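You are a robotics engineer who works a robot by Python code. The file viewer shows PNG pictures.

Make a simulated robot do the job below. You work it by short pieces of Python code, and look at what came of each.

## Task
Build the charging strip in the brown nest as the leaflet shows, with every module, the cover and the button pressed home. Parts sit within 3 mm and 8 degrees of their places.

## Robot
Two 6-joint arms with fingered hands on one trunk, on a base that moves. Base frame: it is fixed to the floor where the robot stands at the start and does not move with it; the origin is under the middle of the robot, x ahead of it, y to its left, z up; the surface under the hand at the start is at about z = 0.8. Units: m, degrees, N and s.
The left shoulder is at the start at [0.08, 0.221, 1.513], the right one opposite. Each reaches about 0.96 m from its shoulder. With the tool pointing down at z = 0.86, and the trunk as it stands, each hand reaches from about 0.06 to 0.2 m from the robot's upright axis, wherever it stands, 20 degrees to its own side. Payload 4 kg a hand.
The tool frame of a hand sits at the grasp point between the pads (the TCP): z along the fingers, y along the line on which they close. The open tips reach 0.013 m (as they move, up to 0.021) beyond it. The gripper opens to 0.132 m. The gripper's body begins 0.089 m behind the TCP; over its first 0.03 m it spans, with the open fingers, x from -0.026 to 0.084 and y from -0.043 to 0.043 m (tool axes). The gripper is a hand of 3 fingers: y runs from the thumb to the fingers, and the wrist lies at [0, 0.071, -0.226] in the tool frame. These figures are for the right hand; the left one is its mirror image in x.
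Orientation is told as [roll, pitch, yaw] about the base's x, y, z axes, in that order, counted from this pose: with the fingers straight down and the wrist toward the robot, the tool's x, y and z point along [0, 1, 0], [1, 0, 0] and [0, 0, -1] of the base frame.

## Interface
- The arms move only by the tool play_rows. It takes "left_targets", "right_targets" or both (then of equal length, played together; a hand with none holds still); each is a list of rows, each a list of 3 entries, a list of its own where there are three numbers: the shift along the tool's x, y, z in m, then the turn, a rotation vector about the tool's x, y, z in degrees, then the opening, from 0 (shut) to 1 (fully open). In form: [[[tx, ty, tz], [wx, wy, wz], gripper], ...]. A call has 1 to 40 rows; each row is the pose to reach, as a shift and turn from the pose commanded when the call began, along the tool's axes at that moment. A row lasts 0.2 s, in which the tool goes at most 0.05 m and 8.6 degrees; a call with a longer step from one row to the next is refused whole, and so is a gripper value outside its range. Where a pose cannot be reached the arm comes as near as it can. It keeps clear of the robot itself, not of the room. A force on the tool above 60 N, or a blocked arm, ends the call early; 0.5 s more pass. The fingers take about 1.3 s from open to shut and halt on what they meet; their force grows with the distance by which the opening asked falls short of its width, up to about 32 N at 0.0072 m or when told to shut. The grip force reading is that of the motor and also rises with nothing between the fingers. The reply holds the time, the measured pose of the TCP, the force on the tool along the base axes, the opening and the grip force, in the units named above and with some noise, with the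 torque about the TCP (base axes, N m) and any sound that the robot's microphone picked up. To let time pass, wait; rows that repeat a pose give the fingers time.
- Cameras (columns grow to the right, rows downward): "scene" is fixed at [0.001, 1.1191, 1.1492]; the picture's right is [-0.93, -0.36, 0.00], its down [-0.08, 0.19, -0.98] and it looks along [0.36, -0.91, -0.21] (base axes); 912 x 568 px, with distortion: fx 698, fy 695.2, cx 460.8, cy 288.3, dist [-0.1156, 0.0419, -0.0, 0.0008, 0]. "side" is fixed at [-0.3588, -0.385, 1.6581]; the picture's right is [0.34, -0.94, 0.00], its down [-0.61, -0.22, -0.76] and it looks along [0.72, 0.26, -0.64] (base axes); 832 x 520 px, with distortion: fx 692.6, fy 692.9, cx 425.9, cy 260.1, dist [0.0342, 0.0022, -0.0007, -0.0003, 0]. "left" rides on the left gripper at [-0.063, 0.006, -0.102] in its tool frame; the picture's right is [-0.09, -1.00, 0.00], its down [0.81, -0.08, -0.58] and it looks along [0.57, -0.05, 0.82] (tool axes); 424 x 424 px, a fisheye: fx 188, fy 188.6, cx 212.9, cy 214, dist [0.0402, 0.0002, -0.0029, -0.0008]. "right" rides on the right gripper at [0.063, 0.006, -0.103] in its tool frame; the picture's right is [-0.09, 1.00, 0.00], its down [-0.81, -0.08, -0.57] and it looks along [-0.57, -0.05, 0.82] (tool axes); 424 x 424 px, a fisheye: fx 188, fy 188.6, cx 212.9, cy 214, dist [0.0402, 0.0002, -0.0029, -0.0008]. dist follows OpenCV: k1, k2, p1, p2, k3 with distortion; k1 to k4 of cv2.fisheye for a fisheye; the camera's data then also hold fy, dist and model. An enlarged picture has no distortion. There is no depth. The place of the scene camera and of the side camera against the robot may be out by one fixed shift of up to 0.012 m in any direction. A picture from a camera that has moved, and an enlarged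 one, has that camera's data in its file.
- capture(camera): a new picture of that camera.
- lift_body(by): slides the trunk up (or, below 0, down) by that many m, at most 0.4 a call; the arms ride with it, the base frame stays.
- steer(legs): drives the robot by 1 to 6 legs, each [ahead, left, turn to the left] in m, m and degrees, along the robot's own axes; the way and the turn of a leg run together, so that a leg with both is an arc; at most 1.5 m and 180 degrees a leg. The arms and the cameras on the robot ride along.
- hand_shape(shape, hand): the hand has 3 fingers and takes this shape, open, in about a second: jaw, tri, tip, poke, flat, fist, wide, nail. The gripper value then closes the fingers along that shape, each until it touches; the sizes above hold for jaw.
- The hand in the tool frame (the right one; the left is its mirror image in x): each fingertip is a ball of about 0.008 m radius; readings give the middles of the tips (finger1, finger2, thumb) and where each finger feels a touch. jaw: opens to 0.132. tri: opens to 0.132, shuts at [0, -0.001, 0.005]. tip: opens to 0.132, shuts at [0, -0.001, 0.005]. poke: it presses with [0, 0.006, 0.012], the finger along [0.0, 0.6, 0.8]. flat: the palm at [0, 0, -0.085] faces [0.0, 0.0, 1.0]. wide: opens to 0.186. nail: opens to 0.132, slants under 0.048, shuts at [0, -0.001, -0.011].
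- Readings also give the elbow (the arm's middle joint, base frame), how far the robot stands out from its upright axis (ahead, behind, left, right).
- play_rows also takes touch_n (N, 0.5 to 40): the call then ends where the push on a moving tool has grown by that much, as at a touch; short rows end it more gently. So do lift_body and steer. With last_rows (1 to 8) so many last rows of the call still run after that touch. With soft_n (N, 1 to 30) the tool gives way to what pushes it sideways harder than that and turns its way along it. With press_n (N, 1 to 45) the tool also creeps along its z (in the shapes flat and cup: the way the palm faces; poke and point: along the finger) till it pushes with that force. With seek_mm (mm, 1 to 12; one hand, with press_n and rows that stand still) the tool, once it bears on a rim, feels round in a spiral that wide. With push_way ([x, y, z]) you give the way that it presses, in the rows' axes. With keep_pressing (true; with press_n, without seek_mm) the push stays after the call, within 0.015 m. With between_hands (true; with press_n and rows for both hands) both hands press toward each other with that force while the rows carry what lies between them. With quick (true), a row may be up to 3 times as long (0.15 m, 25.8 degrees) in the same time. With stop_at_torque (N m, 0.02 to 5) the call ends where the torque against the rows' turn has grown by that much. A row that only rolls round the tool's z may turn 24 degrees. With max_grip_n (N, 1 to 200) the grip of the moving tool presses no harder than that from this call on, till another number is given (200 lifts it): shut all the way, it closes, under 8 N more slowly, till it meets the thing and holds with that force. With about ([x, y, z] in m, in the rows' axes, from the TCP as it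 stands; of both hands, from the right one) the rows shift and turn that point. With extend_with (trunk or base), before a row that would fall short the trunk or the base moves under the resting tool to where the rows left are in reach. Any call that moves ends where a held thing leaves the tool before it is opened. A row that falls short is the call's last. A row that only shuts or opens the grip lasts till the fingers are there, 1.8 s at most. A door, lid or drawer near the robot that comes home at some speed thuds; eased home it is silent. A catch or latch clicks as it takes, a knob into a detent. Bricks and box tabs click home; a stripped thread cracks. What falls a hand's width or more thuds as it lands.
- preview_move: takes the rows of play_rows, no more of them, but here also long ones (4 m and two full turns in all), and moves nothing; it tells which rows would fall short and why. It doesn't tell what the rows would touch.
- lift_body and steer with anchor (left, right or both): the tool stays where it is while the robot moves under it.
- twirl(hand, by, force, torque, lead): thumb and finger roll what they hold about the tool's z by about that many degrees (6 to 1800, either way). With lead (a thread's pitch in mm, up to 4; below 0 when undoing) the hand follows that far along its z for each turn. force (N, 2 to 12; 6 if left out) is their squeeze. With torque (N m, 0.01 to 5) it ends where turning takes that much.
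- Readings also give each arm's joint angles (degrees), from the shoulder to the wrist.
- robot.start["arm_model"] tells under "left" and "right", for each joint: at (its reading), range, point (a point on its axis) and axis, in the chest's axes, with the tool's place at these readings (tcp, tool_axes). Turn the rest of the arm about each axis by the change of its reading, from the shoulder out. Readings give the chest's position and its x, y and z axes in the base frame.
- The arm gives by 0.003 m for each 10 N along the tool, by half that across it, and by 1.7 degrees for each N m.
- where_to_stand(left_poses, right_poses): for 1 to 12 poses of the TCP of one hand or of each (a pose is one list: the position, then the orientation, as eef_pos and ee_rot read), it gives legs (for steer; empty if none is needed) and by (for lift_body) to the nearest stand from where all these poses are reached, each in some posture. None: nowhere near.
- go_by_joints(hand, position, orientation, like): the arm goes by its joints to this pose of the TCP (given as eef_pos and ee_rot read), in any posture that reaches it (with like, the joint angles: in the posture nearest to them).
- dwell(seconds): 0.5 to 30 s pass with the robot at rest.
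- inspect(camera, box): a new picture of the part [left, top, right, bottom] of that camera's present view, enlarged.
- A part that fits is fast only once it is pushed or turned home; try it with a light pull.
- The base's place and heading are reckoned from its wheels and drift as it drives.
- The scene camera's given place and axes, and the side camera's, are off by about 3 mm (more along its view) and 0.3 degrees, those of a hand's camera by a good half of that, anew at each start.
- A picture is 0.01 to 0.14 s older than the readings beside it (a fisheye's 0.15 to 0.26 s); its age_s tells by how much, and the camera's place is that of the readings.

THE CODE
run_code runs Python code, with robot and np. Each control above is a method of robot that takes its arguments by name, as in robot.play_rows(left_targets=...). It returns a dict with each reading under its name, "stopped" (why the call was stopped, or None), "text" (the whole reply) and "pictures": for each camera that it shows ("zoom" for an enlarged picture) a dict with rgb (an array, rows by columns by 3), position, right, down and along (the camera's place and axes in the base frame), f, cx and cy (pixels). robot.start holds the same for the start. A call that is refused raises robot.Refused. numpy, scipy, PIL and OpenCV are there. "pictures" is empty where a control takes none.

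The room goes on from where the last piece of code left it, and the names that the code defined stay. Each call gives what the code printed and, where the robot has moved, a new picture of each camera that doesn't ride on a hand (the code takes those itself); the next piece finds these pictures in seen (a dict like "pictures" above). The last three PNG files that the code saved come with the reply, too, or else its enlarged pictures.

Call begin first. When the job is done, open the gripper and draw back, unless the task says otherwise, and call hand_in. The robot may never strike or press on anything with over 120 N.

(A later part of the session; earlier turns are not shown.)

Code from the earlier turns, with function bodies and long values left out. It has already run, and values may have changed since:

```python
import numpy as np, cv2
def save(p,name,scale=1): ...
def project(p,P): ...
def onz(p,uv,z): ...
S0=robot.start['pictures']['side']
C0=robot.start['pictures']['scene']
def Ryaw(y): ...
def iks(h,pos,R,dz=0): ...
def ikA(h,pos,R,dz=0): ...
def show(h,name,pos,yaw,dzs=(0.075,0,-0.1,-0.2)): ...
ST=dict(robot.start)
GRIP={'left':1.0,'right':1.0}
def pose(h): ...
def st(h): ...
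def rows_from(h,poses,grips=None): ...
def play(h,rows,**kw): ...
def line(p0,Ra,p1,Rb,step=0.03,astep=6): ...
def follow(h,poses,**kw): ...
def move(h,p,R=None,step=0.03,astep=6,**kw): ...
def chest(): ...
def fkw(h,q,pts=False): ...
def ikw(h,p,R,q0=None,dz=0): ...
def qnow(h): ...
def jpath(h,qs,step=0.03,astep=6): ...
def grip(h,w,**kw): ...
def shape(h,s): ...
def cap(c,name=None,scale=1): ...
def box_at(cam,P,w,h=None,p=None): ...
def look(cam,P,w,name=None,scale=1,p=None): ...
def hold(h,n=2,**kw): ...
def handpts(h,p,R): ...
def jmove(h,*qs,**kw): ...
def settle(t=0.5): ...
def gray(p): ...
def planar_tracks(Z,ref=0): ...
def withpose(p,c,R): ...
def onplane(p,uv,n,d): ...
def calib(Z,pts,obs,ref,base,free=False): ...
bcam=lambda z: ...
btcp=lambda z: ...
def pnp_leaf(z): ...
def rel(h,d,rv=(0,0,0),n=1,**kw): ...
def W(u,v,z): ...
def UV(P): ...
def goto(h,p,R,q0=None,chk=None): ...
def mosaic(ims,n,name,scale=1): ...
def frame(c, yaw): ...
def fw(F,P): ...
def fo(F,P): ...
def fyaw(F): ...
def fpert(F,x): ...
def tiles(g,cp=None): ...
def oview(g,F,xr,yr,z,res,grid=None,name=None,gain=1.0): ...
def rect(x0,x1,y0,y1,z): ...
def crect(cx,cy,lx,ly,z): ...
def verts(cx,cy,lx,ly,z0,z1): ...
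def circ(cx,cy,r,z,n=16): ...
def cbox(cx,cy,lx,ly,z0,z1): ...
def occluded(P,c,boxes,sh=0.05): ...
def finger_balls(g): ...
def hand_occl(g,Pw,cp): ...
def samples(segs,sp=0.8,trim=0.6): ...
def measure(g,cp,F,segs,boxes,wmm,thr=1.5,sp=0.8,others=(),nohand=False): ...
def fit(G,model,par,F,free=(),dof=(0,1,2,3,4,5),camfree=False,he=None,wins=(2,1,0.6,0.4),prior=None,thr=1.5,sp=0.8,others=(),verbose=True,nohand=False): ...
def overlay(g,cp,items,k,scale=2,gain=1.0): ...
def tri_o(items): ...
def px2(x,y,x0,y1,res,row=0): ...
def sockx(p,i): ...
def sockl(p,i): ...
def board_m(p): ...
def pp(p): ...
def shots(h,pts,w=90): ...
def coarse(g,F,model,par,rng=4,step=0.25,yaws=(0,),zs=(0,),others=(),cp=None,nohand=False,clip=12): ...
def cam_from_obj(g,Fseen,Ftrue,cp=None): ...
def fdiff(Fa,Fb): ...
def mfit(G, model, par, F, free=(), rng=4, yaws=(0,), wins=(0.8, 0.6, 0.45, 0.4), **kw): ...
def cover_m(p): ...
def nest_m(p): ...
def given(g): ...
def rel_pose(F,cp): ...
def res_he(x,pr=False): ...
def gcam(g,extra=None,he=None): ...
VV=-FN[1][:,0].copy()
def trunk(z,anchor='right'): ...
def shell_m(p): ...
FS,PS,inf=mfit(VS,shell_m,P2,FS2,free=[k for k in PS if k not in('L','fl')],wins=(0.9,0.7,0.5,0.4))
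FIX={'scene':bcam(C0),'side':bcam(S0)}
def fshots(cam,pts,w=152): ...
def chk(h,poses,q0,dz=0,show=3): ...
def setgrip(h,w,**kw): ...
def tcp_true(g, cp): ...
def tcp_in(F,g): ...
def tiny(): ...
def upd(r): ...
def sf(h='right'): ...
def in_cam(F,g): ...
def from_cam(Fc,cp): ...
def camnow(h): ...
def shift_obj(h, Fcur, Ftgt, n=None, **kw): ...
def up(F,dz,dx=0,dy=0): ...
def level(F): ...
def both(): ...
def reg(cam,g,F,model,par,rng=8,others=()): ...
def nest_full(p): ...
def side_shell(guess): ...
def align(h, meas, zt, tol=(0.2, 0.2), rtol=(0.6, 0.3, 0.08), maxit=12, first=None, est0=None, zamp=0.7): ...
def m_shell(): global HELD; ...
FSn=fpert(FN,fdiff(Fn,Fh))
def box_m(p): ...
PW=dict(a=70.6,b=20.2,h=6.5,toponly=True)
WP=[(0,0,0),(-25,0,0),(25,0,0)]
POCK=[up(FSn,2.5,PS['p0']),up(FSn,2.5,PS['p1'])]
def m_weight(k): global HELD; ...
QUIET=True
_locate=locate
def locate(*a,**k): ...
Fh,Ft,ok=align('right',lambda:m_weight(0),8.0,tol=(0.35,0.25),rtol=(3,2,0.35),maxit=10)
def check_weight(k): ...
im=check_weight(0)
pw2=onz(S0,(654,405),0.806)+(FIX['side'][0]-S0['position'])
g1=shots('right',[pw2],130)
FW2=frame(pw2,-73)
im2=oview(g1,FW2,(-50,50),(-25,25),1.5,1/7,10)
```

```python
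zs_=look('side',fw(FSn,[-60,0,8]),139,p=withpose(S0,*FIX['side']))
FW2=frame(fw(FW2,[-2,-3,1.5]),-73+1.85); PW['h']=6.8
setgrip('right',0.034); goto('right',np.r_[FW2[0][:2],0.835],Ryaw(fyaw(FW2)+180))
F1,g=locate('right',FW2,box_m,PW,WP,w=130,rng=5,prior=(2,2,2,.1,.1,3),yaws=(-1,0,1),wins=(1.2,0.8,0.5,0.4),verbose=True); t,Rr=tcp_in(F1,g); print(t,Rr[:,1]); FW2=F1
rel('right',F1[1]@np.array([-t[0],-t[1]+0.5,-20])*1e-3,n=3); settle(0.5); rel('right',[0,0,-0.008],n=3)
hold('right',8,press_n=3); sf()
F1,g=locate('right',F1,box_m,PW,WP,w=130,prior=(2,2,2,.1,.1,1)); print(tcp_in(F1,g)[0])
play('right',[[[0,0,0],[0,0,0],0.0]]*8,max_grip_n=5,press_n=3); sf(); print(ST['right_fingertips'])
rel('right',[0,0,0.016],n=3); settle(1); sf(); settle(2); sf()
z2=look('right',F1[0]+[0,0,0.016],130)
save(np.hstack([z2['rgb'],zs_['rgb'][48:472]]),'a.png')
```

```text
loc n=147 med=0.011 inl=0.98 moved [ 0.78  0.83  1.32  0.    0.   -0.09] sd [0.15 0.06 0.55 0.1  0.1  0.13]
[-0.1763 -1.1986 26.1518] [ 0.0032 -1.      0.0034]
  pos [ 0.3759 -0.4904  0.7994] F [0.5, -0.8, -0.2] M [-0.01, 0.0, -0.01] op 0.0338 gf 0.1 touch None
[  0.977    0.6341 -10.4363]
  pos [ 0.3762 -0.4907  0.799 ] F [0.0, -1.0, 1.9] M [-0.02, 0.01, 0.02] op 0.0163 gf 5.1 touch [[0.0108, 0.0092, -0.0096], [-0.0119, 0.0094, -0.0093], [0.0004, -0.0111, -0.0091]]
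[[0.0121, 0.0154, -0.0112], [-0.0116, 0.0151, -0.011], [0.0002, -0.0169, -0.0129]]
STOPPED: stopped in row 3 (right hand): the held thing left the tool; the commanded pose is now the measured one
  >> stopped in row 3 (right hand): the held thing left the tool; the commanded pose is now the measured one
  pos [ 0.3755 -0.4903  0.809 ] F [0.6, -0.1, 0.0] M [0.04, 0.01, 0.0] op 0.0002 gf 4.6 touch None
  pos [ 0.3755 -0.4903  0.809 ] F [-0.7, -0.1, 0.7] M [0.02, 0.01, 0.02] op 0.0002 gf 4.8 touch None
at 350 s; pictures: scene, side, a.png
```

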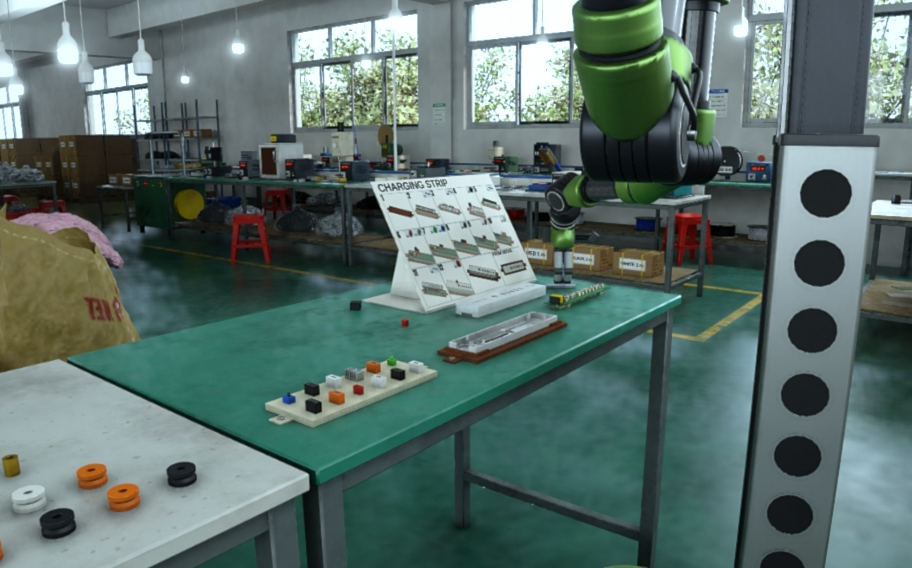

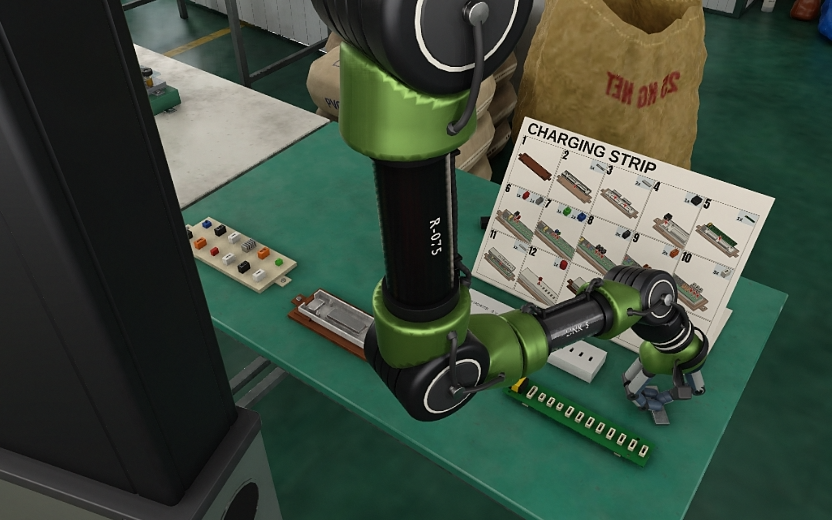

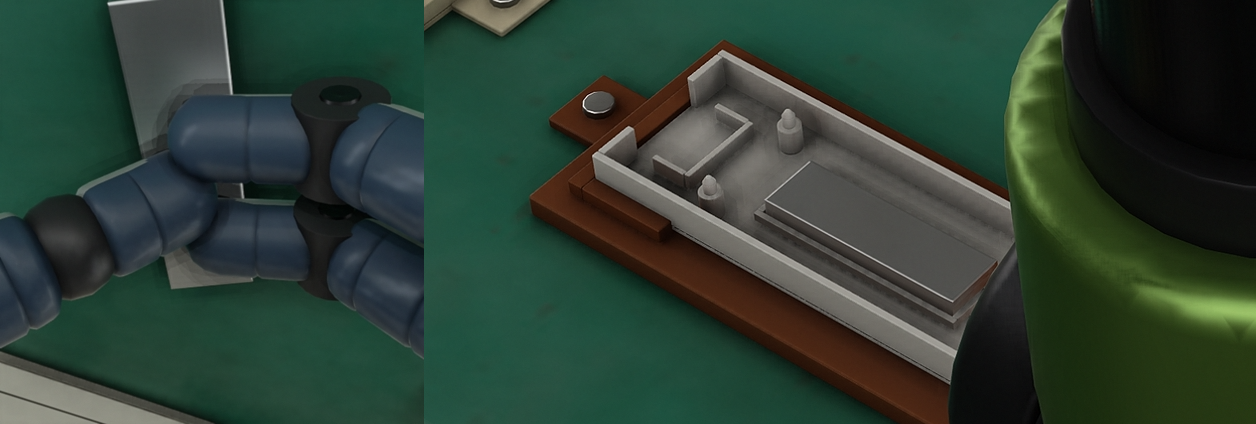

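```python
GRIP['right']=0.0; rel('right',[0,0,0.012],n=2); setgrip('right',0.034)
F1,g=locate('right',FW2,box_m,PW,WP,w=130,rng=6,prior=(2,2,2,.1,.1,3),yaws=(-2,-1,0,1,2),wins=(1.2,0.8,0.5,0.4),verbose=True); t,Rr=tcp_in(F1,g); print(t,Rr[:,1],F1[0]); FW2=F1
rel('right',F1[1]@np.array([-t[0]+0.7,-t[1]+0.5,-6.6-t[2]])*1e-3,n=4); settle(0.6)
F1,g=locate('right',F1,box_m,PW,WP,w=130,prior=(2,2,2,.1,.1,1)); print(tcp_in(F1,g)[0]); sf()
play('right',[[[0,0,0],[0,0,0],0.0]]*8,max_grip_n=5,press_n=3); sf(); print(ST['right_fingertips']); tiny()
```

```text
loc n=166 med=0.045 inl=1.00 moved [ 0.54  2.09  0.02  0.   -0.02  1.74] sd [0.12 0.06 0.27 0.1  0.1  0.13]
[ 0.3033 -1.5344 11.6043] [-0.0271 -0.9996  0.0032] [ 0.3766 -0.4917  0.8088]
[ 1.1417  0.4528 -6.6506]
  pos [ 0.3775 -0.4917  0.8024] F [0.3, 0.4, -0.2] M [0.0, -0.03, 0.0] op 0.0335 gf 0.0 touch None
  pos [ 0.377  -0.4912  0.8031] F [-0.3, 0.2, 3.3] M [-0.03, 0.01, 0.05] op 0.0117 gf 5.3 touch [[0.0082, 0.0091, -0.0046], [-0.0159, 0.009, -0.004], [0.0017, -0.011, -0.0034]]
[[0.0124, 0.0131, -0.0113], [-0.0116, 0.0147, -0.0107], [-0.0001, -0.0141, -0.0136]]
at 361 s; pictures: scene, side, t.png
```

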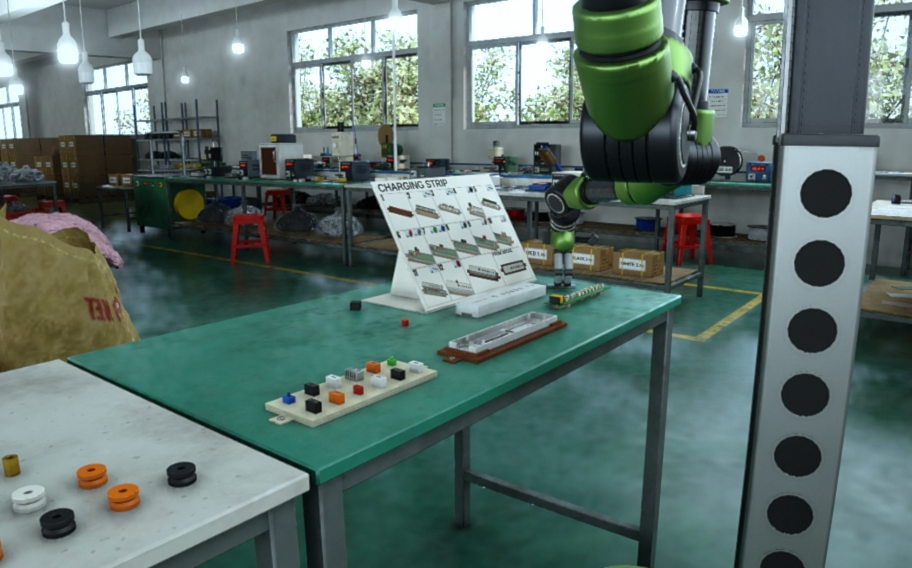

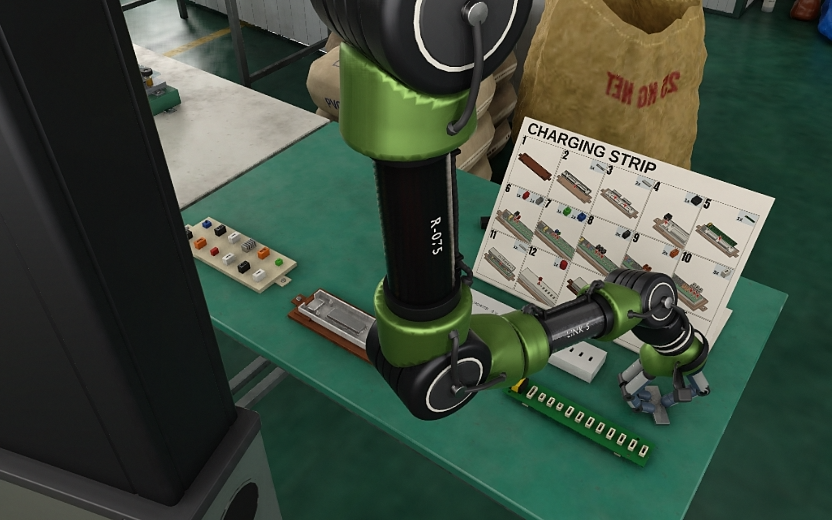

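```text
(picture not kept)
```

```python
r=rel('right',[0,0,0.016],n=3); settle(1.5); sf()
assert ST['right_opening']>0.009
Fg=(F1[0]+[0,0,0.016],F1[1])
F1,g=locate('right',Fg,box_m,PW,WP,w=130,prior=(2,2,2,3,3,3),yaws=(-2,-1,0,1,2),wins=(1.2,0.8,0.5,0.4)); print(tcp_in(F1,g)[0]); HELD=in_cam(F1,g)
rel('right',[0,0,0.035],n=3)
path=line(*pose('right'),np.array([0.385,-0.25,0.855]),Ryaw(135),0.02)+line(np.array([0.385,-0.25,0.855]),Ryaw(135),POCK[1][0]+[0,0,0.04],Ryaw(164),0.02)
Qs=chk('right',path,qnow('right'),0,8); follow('right',path); sf()
Fh,Ft=m_weight(1); print(fdiff(Ft,Fh).round(2)); shift_obj('right',Fh,up(Ft,9))
Fh,Ft,ok=align('right',lambda:m_weight(1),8.3,tol=(0.35,0.25),rtol=(3,2,0.35),maxit=14); sf()
if ok:
    setgrip('right',0.030); sf(); rel('right',[0,0,0.03],n=3); setgrip('right',0.047); save(check_weight(1),'a.png')
else: tiny()
```

```text
pos [ 0.3769 -0.4922  0.8172] F [0.5, -1.2, -0.6] M [0.01, 0.02, 0.01] op 0.0108 gf 5.0 touch [[0.0103, 0.0077, -0.0026], [-0.0128, 0.0081, -0.0047], [0.0024, -0.0123, -0.0022]]
[-1.47   -0.8729 -6.2704]
[ 0.377 -0.474  0.854] [  0.  -0. 111.] [  34.   -7.    0.   97.  -26.  -58. -138.] 0.0
[ 0.382 -0.325  0.855] [  0.  -0. 127.] [  10.  -17.    0.  106.  -30.  -61. -129.] 0.0
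[ 0.37  -0.178  0.853] [  0.   0. 147.] [ -20.  -20.    0.  108.  -34.  -65. -119.] 0.0
  pos [ 0.3465 -0.0701  0.8491] F [0.3, 0.7, -0.5] M [0.03, 0.04, 0.0] op 0.0111 gf 4.3 touch [[0.0104, 0.0089, -0.0026], [-0.012, 0.0091, -0.0028], [0.0005, -0.0108, -0.0031]]
[ 0.53 -0.1  38.02 -2.01  1.48  0.43]
  align 0 [ 0.21  1.19 10.26 -0.32 -0.75 -0.11]
  align 1 [ 0.58 -0.38  8.52 -0.64 -0.89 -0.17]
  align 2 [-0.53 -0.18  7.04 -0.49 -0.62 -0.15]
  align 3 [ 0.14 -0.04  8.3  -0.41 -0.84 -0.16]
  pos [ 0.3469 -0.0694  0.8202] F [0.1, -0.2, -0.7] M [-0.02, 0.0, -0.02] op 0.0109 gf 5.7 touch [[0.0108, 0.0075, -0.0028], [-0.0116, 0.0081, -0.003], [-0.0006, -0.0123, -0.0025]]
  pos [ 0.347  -0.0693  0.8206] F [0.4, 0.7, -0.2] M [0.04, -0.01, 0.0] op 0.0296 gf 0.1 touch [None, [-0.0115, 0.024, -0.0036], None]
weight top in shell [-1.41  0.29 11.95  0.26  1.17 -0.36]
fit n=812 med=0.172 inl=0.46 d [-0.84 -0.09  0.07] sd [0.15 0.1  0.06]
at 380 s; pictures: scene, side, a.png
```

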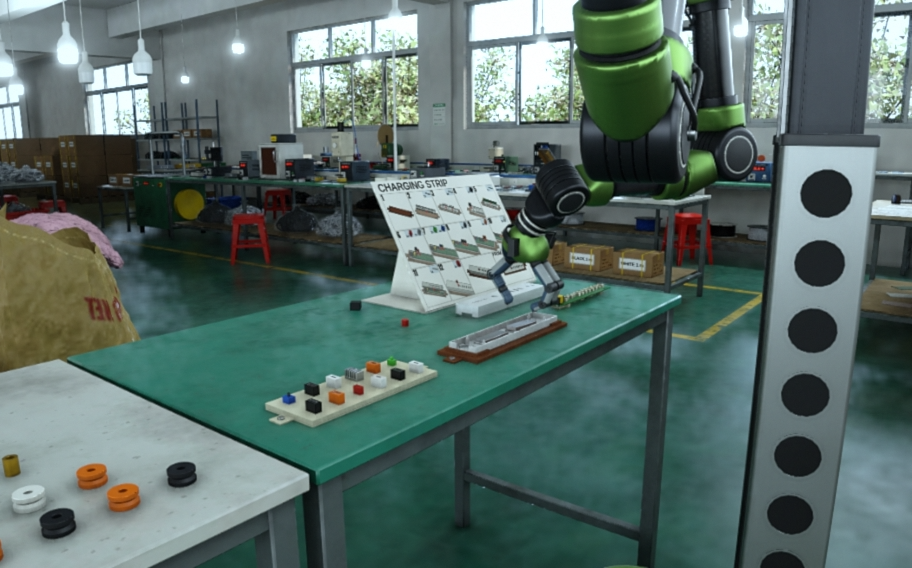

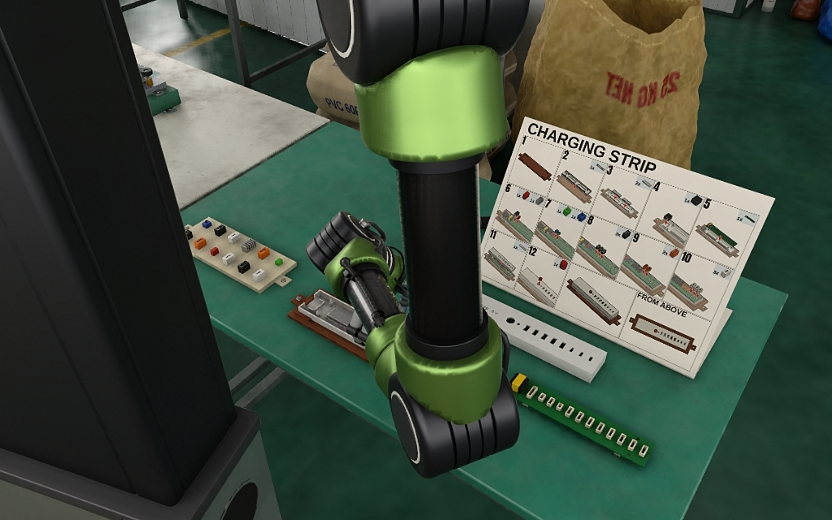

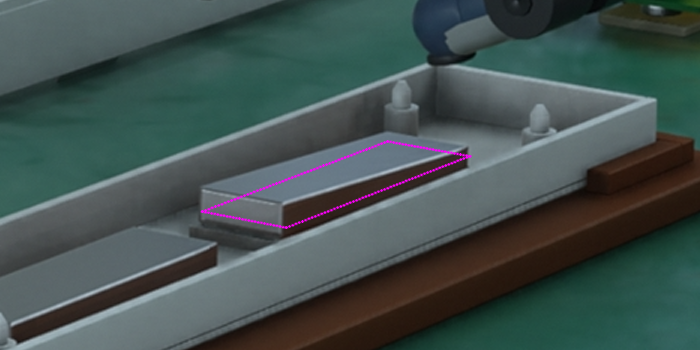

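```python
rel('right',[0,0,0.03],n=2); shape('right','poke'); settle(0.8); print(ST['right_fingertips'],ST['right_opening'])
p,R=pose('right'); z=look('scene',p+[0,0,0.02],152,p=withpose(C0,*FIX['scene'])); f=cap('right')
save(np.hstack([f['rgb'],z['rgb'][72:496]]),'a.png')
```

```text
[[0.0121, 0.0125, -0.0199], [-0.012, 0.0134, -0.0207], [0.0006, 0.025, -0.013]] 0.0
at 383 s; pictures: scene, side, a.png
```

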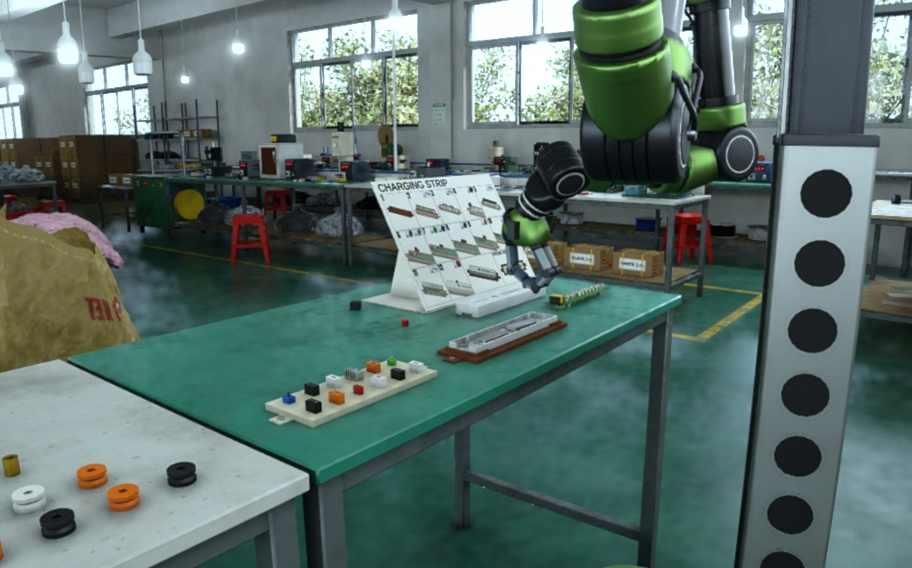

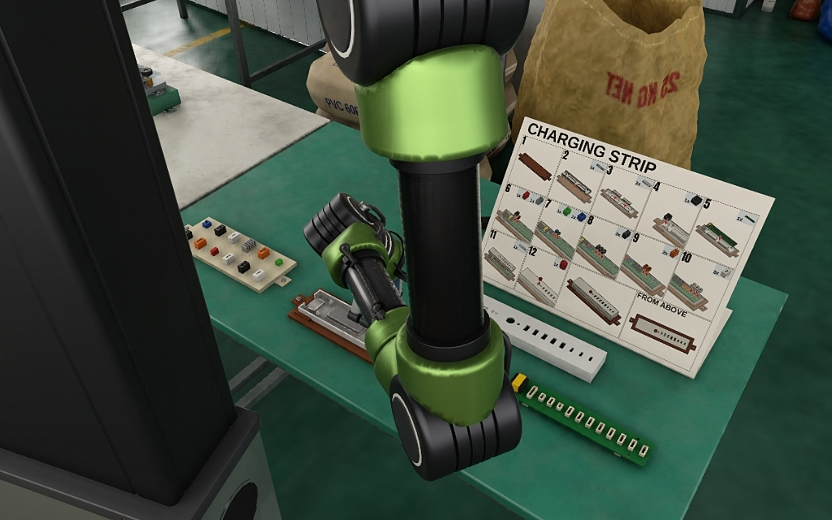

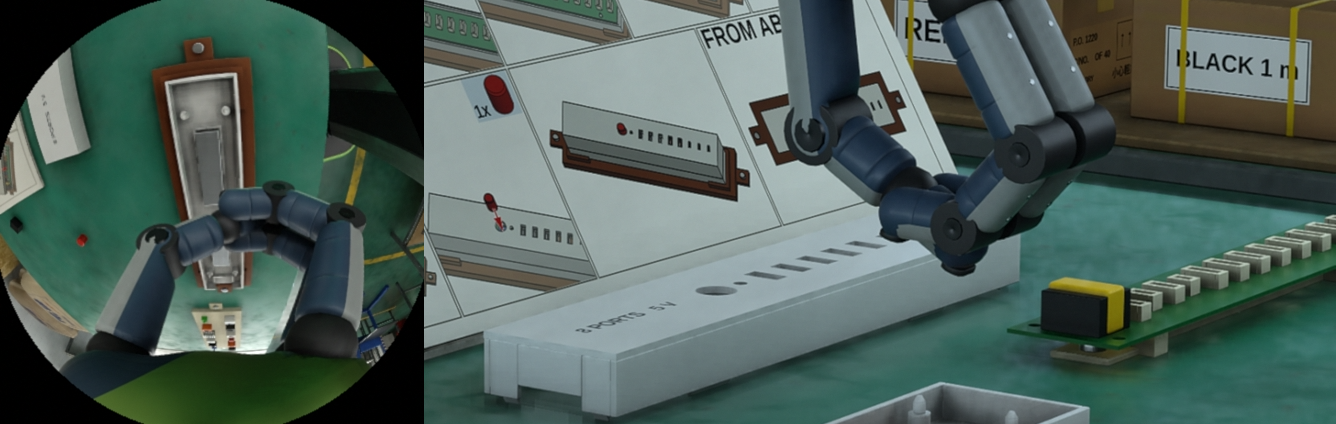

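```python
shape('right','jaw'); setgrip('right',0.08); print(ST['right_fingertips'])
TH=np.array([0,-0.049,0.004]); Rg=Ryaw(164)
goto('right',fw(FSn,[2.5,0,30])-Rg@TH,Rg)
def loc_shell(xs=(-50,0,50,100),w=100,others=(),par=None):
    settle(0.5); g=shots('right',[fw(FSn,[x,0,5]) for x in xs],w)
    Fs,_=locate('right',FSn,shell_m,par or PS,None,g=g,rng=3,others=others,prior=(2,2,2,.2,.2,.5)); return Fs,g
WB=[(FSn,[cbox(PS['p0'],0,70,20,3,10.2),cbox(PS['p1'],0,70,20,3,10.2)])]
Fs,g=loc_shell(others=WB); t,Rr=tcp_in(Fs,g); th=t+Rr@TH*1e3; print('thumb',th)
rel('right',Fs[1]@(np.array([2.5,0,14.5])-th)*1e-3,n=5,touch_n=2); sf()
Fs,g=loc_shell(others=WB); t,Rr=tcp_in(Fs,g); th=t+Rr@TH*1e3; print('thumb',th)
rel('right',Fs[1]@np.array([5.5,0,0])*1e-3,n=6,touch_n=2); sf(); settle(0.5)
z=look('scene',fw(FSn,[20,0,10]),152,p=withpose(C0,*FIX['scene'])); z2=look('right',fw(FSn,[30,0,10]),100)
save(np.hstack([z2['rgb'],z['rgb'][72:496]]),'a.png')
```

```text
[[0.0121, 0.0484, 0.0044], [-0.0115, 0.0482, 0.0047], [0.0001, -0.0493, 0.0044]]
thumb [ 2.0298  0.1666 31.5086]
  pos [ 0.3123 -0.01    0.8273] F [-0.6, 0.5, -0.2] M [0.0, 0.03, 0.01] op 0.0785 gf 0.0 touch None
thumb [ 2.7011 -0.1643 14.1878]
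  pos [ 0.3111 -0.0157  0.8266] F [-0.7, 1.4, 0.9] M [0.0, -0.03, 0.05] op 0.0785 gf 0.1 touch [None, None, [0.0075, -0.0491, 0.0087]]
at 392 s; pictures: scene, side, a.png
```

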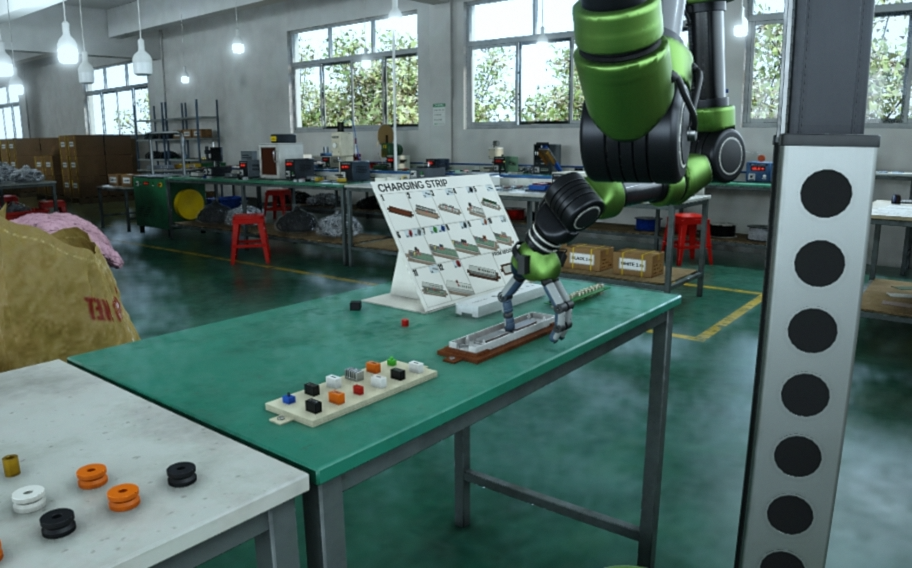

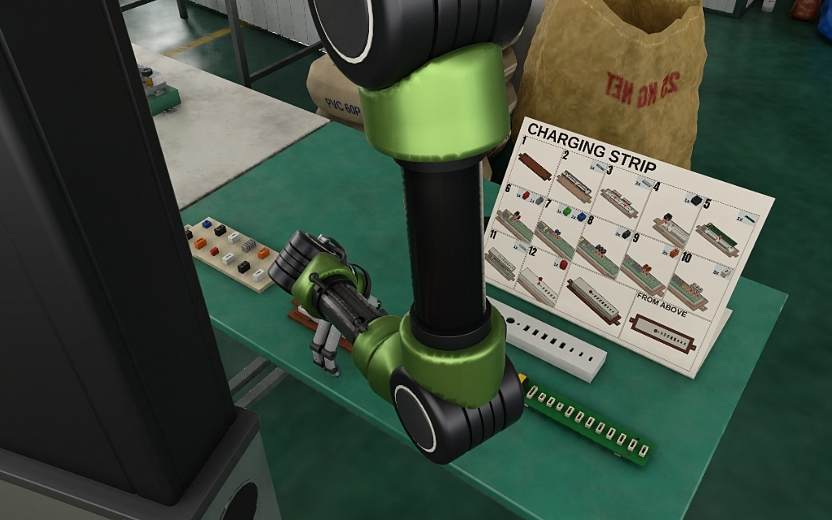

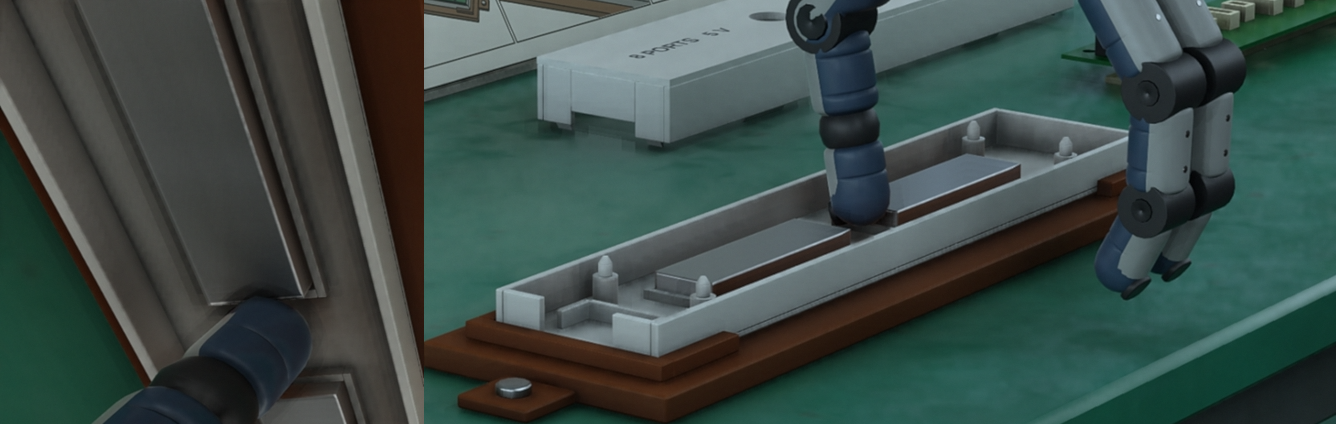

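```python
rel('right',FSn[1]@np.array([-2,0,0])*1e-3); rel('right',[0,0,0.04],n=3); goto('right',fw(FSn,[40,0,50]),Ryaw(164)); im1=check_weight(1)
goto('right',fw(FSn,[-55,0,50]),Ryaw(164)); im0=check_weight(0)
R0p=robot.start['pictures']['right']; pi_=onz(R0p,(251,131),0.81); print(pi_,UV(pi_),'foot',UV(onz(R0p,(265,169),0.803)),UV(onz(R0p,(155,150),0.803)))
goto('right',[0.55,0.04,0.93],Ryaw(150)); trunk(1.33); goto('right',[0.65,-0.03,0.90],Ryaw(130)); settle(0.6); st('right')
g1=shots('right',[pi_],71); z=look('scene',pi_,152,p=withpose(C0,*FIX['scene']))
save(np.hstack([im1[:,100:550],cv2.resize(g1['z'][0]['rgb'],(350,350)),cv2.resize(z['rgb'][200:375,330:580],(500,350),interpolation=cv2.INTER_CUBIC)]),'a.png')
save(oview(g1,frame(pi_,0),(-30,30),(-30,30),8,0.1,10,gain=2.2),'b.png')
```

```text
weight top in shell [ 0.2   0.3  10.43 -0.13  0.1   0.05]
fit n=774 med=0.159 inl=0.48 d [-0.53  0.55  0.2 ] sd [0.15 0.1  0.06]
weight top in shell [ 0.29  0.19 10.07  0.31 -1.01  0.06]
fit n=807 med=0.186 inl=0.42 d [ 0.19  0.18 -0.15] sd [0.16 0.1  0.06]
[ 0.7282 -0.125   0.81  ] [0.7345 0.0803 0.81  ] foot [0.778  0.0211 0.803 ] [0.5869 0.0207 0.803 ]
right [ 0.6504 -0.0305  0.8979] [0.2, -0.3, 130.1] F [-0.6, 0.2, -0.3] M [0.01, 0.0, 0.03] op 0.0796 gf 0.0 q [-24.8, 34.3, 0.0, 75.6, -38.3, -96.1, -114.3] ch [0.0032, 0.0016, 1.3331]
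at 404 s; pictures: scene, side, a.png, b.png
```

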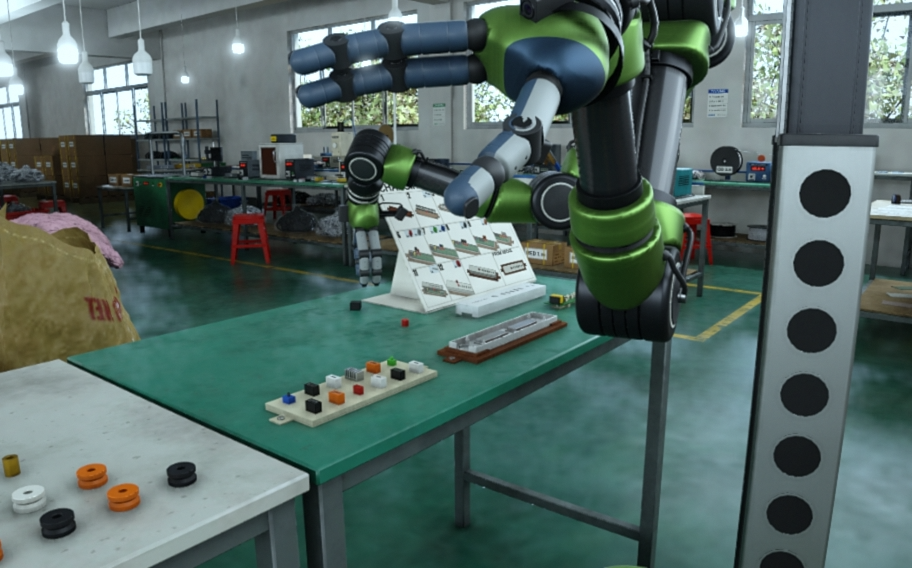

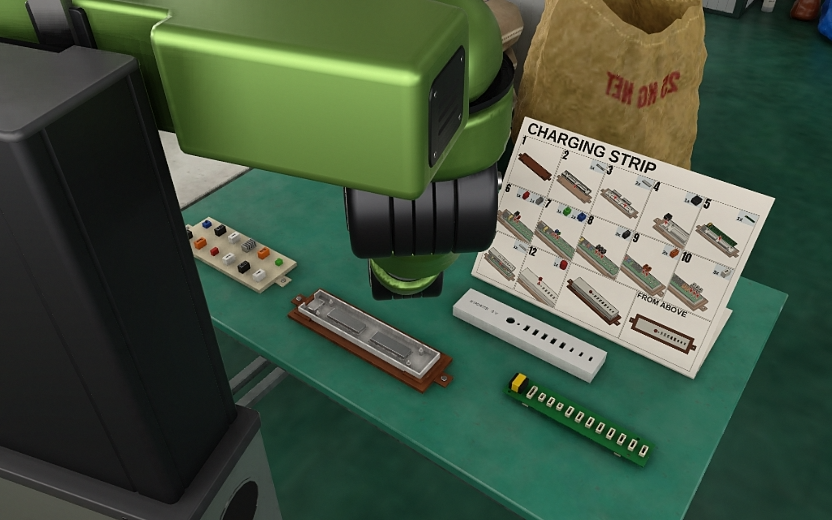

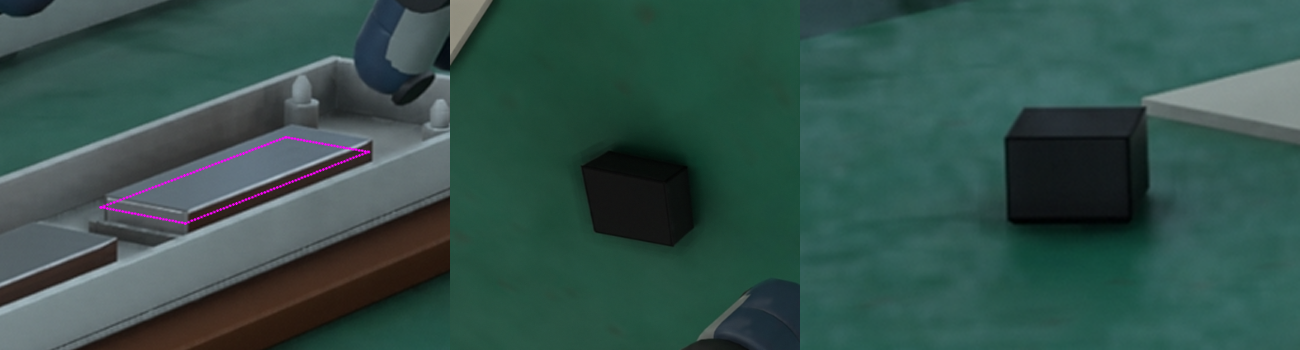

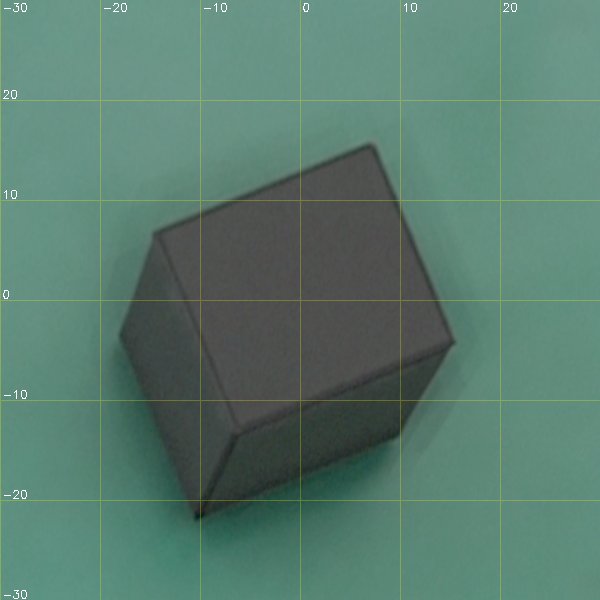

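```python
PI=dict(a=22,b=24,h=15.5)
FI=frame(fw(frame(pi_,0),[0.5,1.2,7.3]),112.6)
FI,g=locate('right',FI,box_m,PI,None,g=g1,rng=2,prior=(2,2,2,.1,.1,3),free=['h','a'],verbose=True); print(FI[0],fyaw(FI),g['inf']['x'])
f=withpose(g1['f'],*gcam(g1)); im=cv2.resize(f['rgb'],None,fx=2,fy=2,interpolation=cv2.INTER_CUBIC)
for v,col in((0.02,(255,0,0)),(0.03,(0,255,255))):
    for s in np.linspace(0,1,12):
        P=W(0.600+0.135*s,v,0.803+0.267*s); uv=project(f,P)*2+0.5; cv2.circle(im,tuple(int(a) for a in uv),2,col,-1)
save(im,'a.png')
for yaw in (85,95,100,105,112.6):
    R=Ryaw(yaw); p=FI[0]+[0,0,0.0]; print(yaw,UV(handpts('right',p,R))[:,1].min().round(3),UV(p+np.array([[0.084,-0.015,-0.103],[0.084,0.025,-0.103]])@R.T).round(3).tolist(),[(ikw('right',p,R,qnow('right'),dz)[0].round(0).tolist(),round(ikw('right',p,R,qnow('right'),dz)[1],3)) for dz in (-0.06,)])
```

```text
loc n=210 med=0.084 inl=0.82 moved [ 1.14 -0.95 -0.8  -0.    0.01 -0.63] sd [0.55 0.6  0.99 0.1  0.1  0.44]
[ 0.7308 -0.126   0.8165] 111.97307500184567 [ 0.3928 -0.4517 -0.7962 -0.0012  0.0088 -0.6269 15.4245 21.632 ]
85 -0.008 [[0.658, 0.049, 0.92], [0.65, 0.089, 0.92]] [([-14.0, 60.0, 0.0, 24.0, -38.0, -97.0, -71.0], np.float64(0.0))]
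95 -0.008 [[0.664, 0.036, 0.92], [0.65, 0.073, 0.92]] [([-14.0, 54.0, 0.0, 36.0, -40.0, -96.0, -82.0], np.float64(0.0))]
100 -0.008 [[0.668, 0.03, 0.92], [0.651, 0.066, 0.92]] [([-15.0, 52.0, 0.0, 40.0, -40.0, -94.0, -88.0], np.float64(0.0))]
105 -0.006 [[0.673, 0.024, 0.92], [0.652, 0.058, 0.92]] [([-15.0, 50.0, 0.0, 44.0, -40.0, -92.0, -92.0], np.float64(0.0))]
112.6 -0.011 [[0.681, 0.016, 0.92], [0.656, 0.047, 0.92]] [([-14.0, 47.0, 0.0, 48.0, -40.0, -89.0, -100.0], np.float64(0.0))]
at 404 s; pictures: a.png
```

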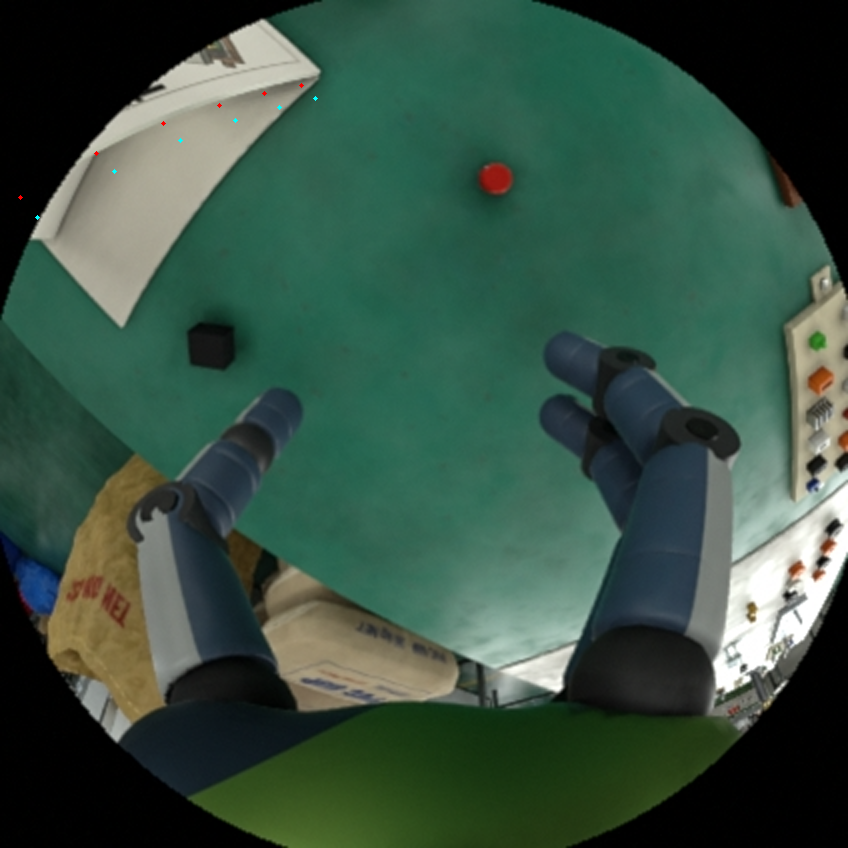

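```python
setgrip('right',0.042); trunk(1.27); Rg=Ryaw(97); pt=np.r_[FI[0][:2],0.850]
path=line(*pose('right'),pt+VV*0.05,Rg,0.02); Qs=chk('right',path+[(pt,Rg),(pt-[0,0,0.034],Rg)],qnow('right'),0,3)
follow('right',path); r=move('right',pt,step=0.01,touch_n=3); sf()
F1,g=locate('right',FI,box_m,PI,[(0,0,-5)],w=80,rng=3,prior=(2,2,2,.1,.1,3),verbose=True); t,Rr=tcp_in(F1,g); print(t)
save(np.hstack([g['f']['rgb'],look('scene',pt+[0,0,0.06],200,p=withpose(C0,*FIX['scene']))['rgb'][72:496]]),'a.png')
```

```text
[ 0.666 -0.038  0.891] [  0.  -0. 124.] [ -24.   41.    0.   74.  -40. -103. -114.] 0.0
[ 0.713 -0.062  0.866] [  0.  -0. 108.] [ -20.   50.    0.   52.  -41. -101.  -96.] 0.0
[ 0.731 -0.126  0.85 ] [ 0.  0. 97.] [ -14.   53.    0.   45.  -40. -100.  -89.] 0.0
  pos [ 0.7306 -0.1266  0.8491] F [0.3, 1.1, 0.4] M [-0.03, 0.01, 0.05] op 0.0425 gf 0.0 touch None
  loc n=212 med=0.051 inl=0.69 moved [-1.39  0.41  0.03 -0.01 -0.01  0.03] sd [0.17 0.08 0.36 0.1  0.1  0.26]
[ 1.5408 -0.2929 33.0325]
at 413 s; pictures: scene, side, a.png
```

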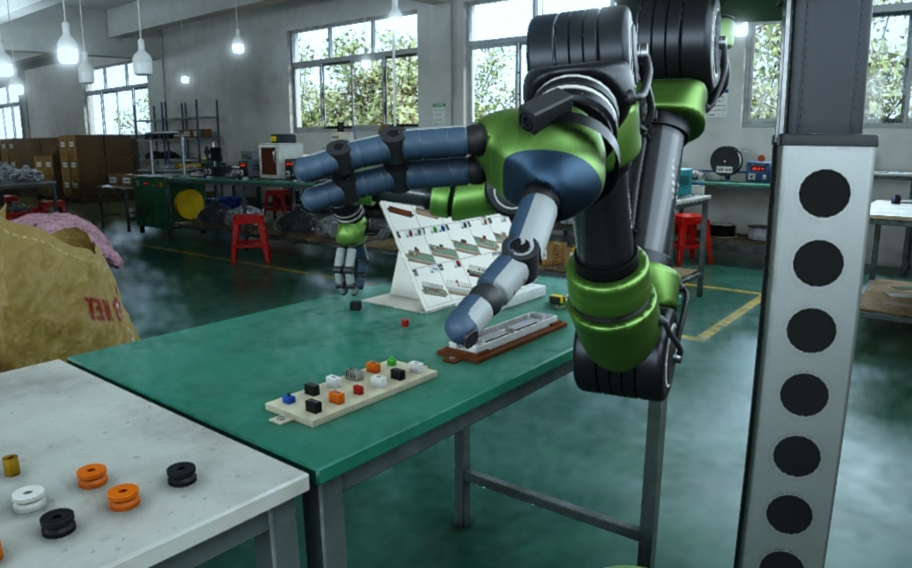

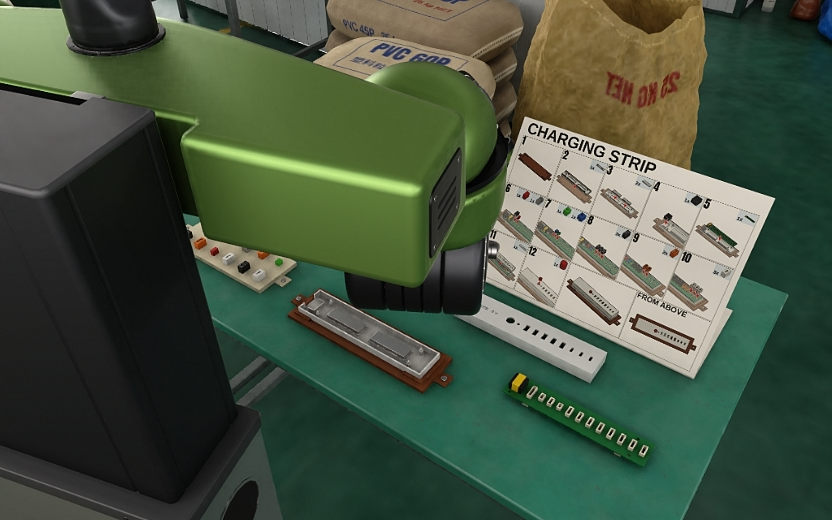

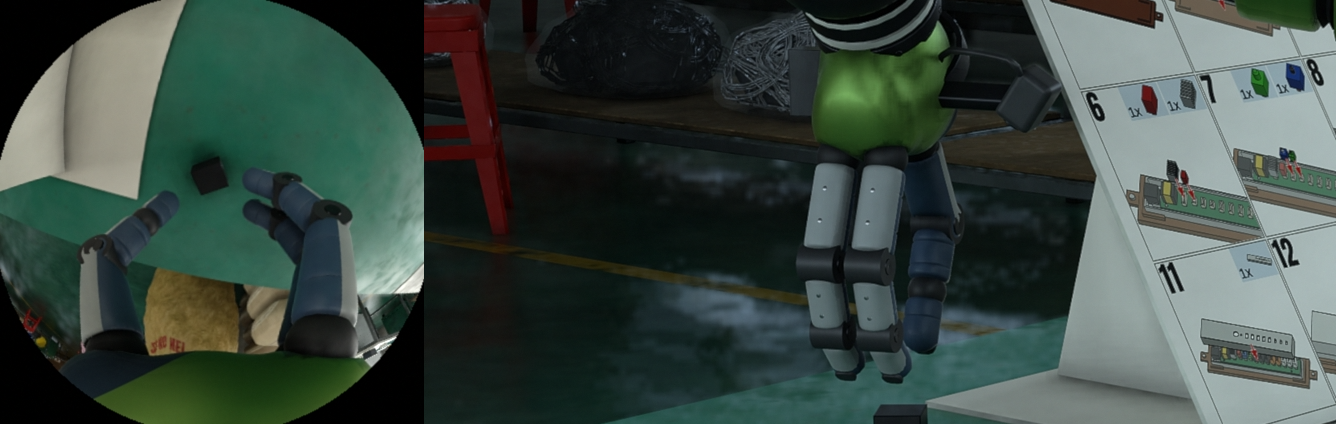

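```python
r=rel('right',F1[1]@np.array([-t[0],-t[1]+0.5,-t[2]-0.8])*1e-3,n=8,touch_n=3); sf()
grip('right',0.0,max_grip_n=6); hold('right',4); sf(); print(ST['right_fingertips'])
rel('right',[0,0,0.008]+VV*0.004,n=3); settle(1.0); sf()
p,R=pose('right'); z=look('right',p+[0,0,-0.005],90); z2=look('scene',p,152,p=withpose(C0,*FIX['scene']))
save(np.hstack([(255*(z['rgb']/255)**0.6),z2['rgb'][72:496]]),'a.png')
```

```text
pos [ 0.7277 -0.1258  0.8162] F [0.7, 0.0, 0.5] M [0.02, -0.02, -0.01] op 0.0425 gf 0.0 touch None
  pos [ 0.7276 -0.1258  0.8159] F [-0.1, -0.1, -0.5] M [0.02, -0.01, 0.0] op 0.0183 gf 6.0 touch [[0.0099, 0.0099, 0.0055], [-0.0087, 0.0138, 0.0061], [0.0019, -0.0121, 0.0042]]
[[0.0122, 0.0158, 0.0051], [-0.0125, 0.0181, 0.0057], [0.0006, -0.0193, 0.0046]]
  pos [ 0.7307 -0.1218  0.8241] F [-1.0, -0.2, -0.1] M [0.01, 0.01, 0.01] op 0.0177 gf 6.0 touch [[0.0107, 0.0099, 0.0049], [-0.0084, 0.0141, 0.0063], [0.0005, -0.0121, 0.0039]]
at 420 s; pictures: scene, side, a.png
```

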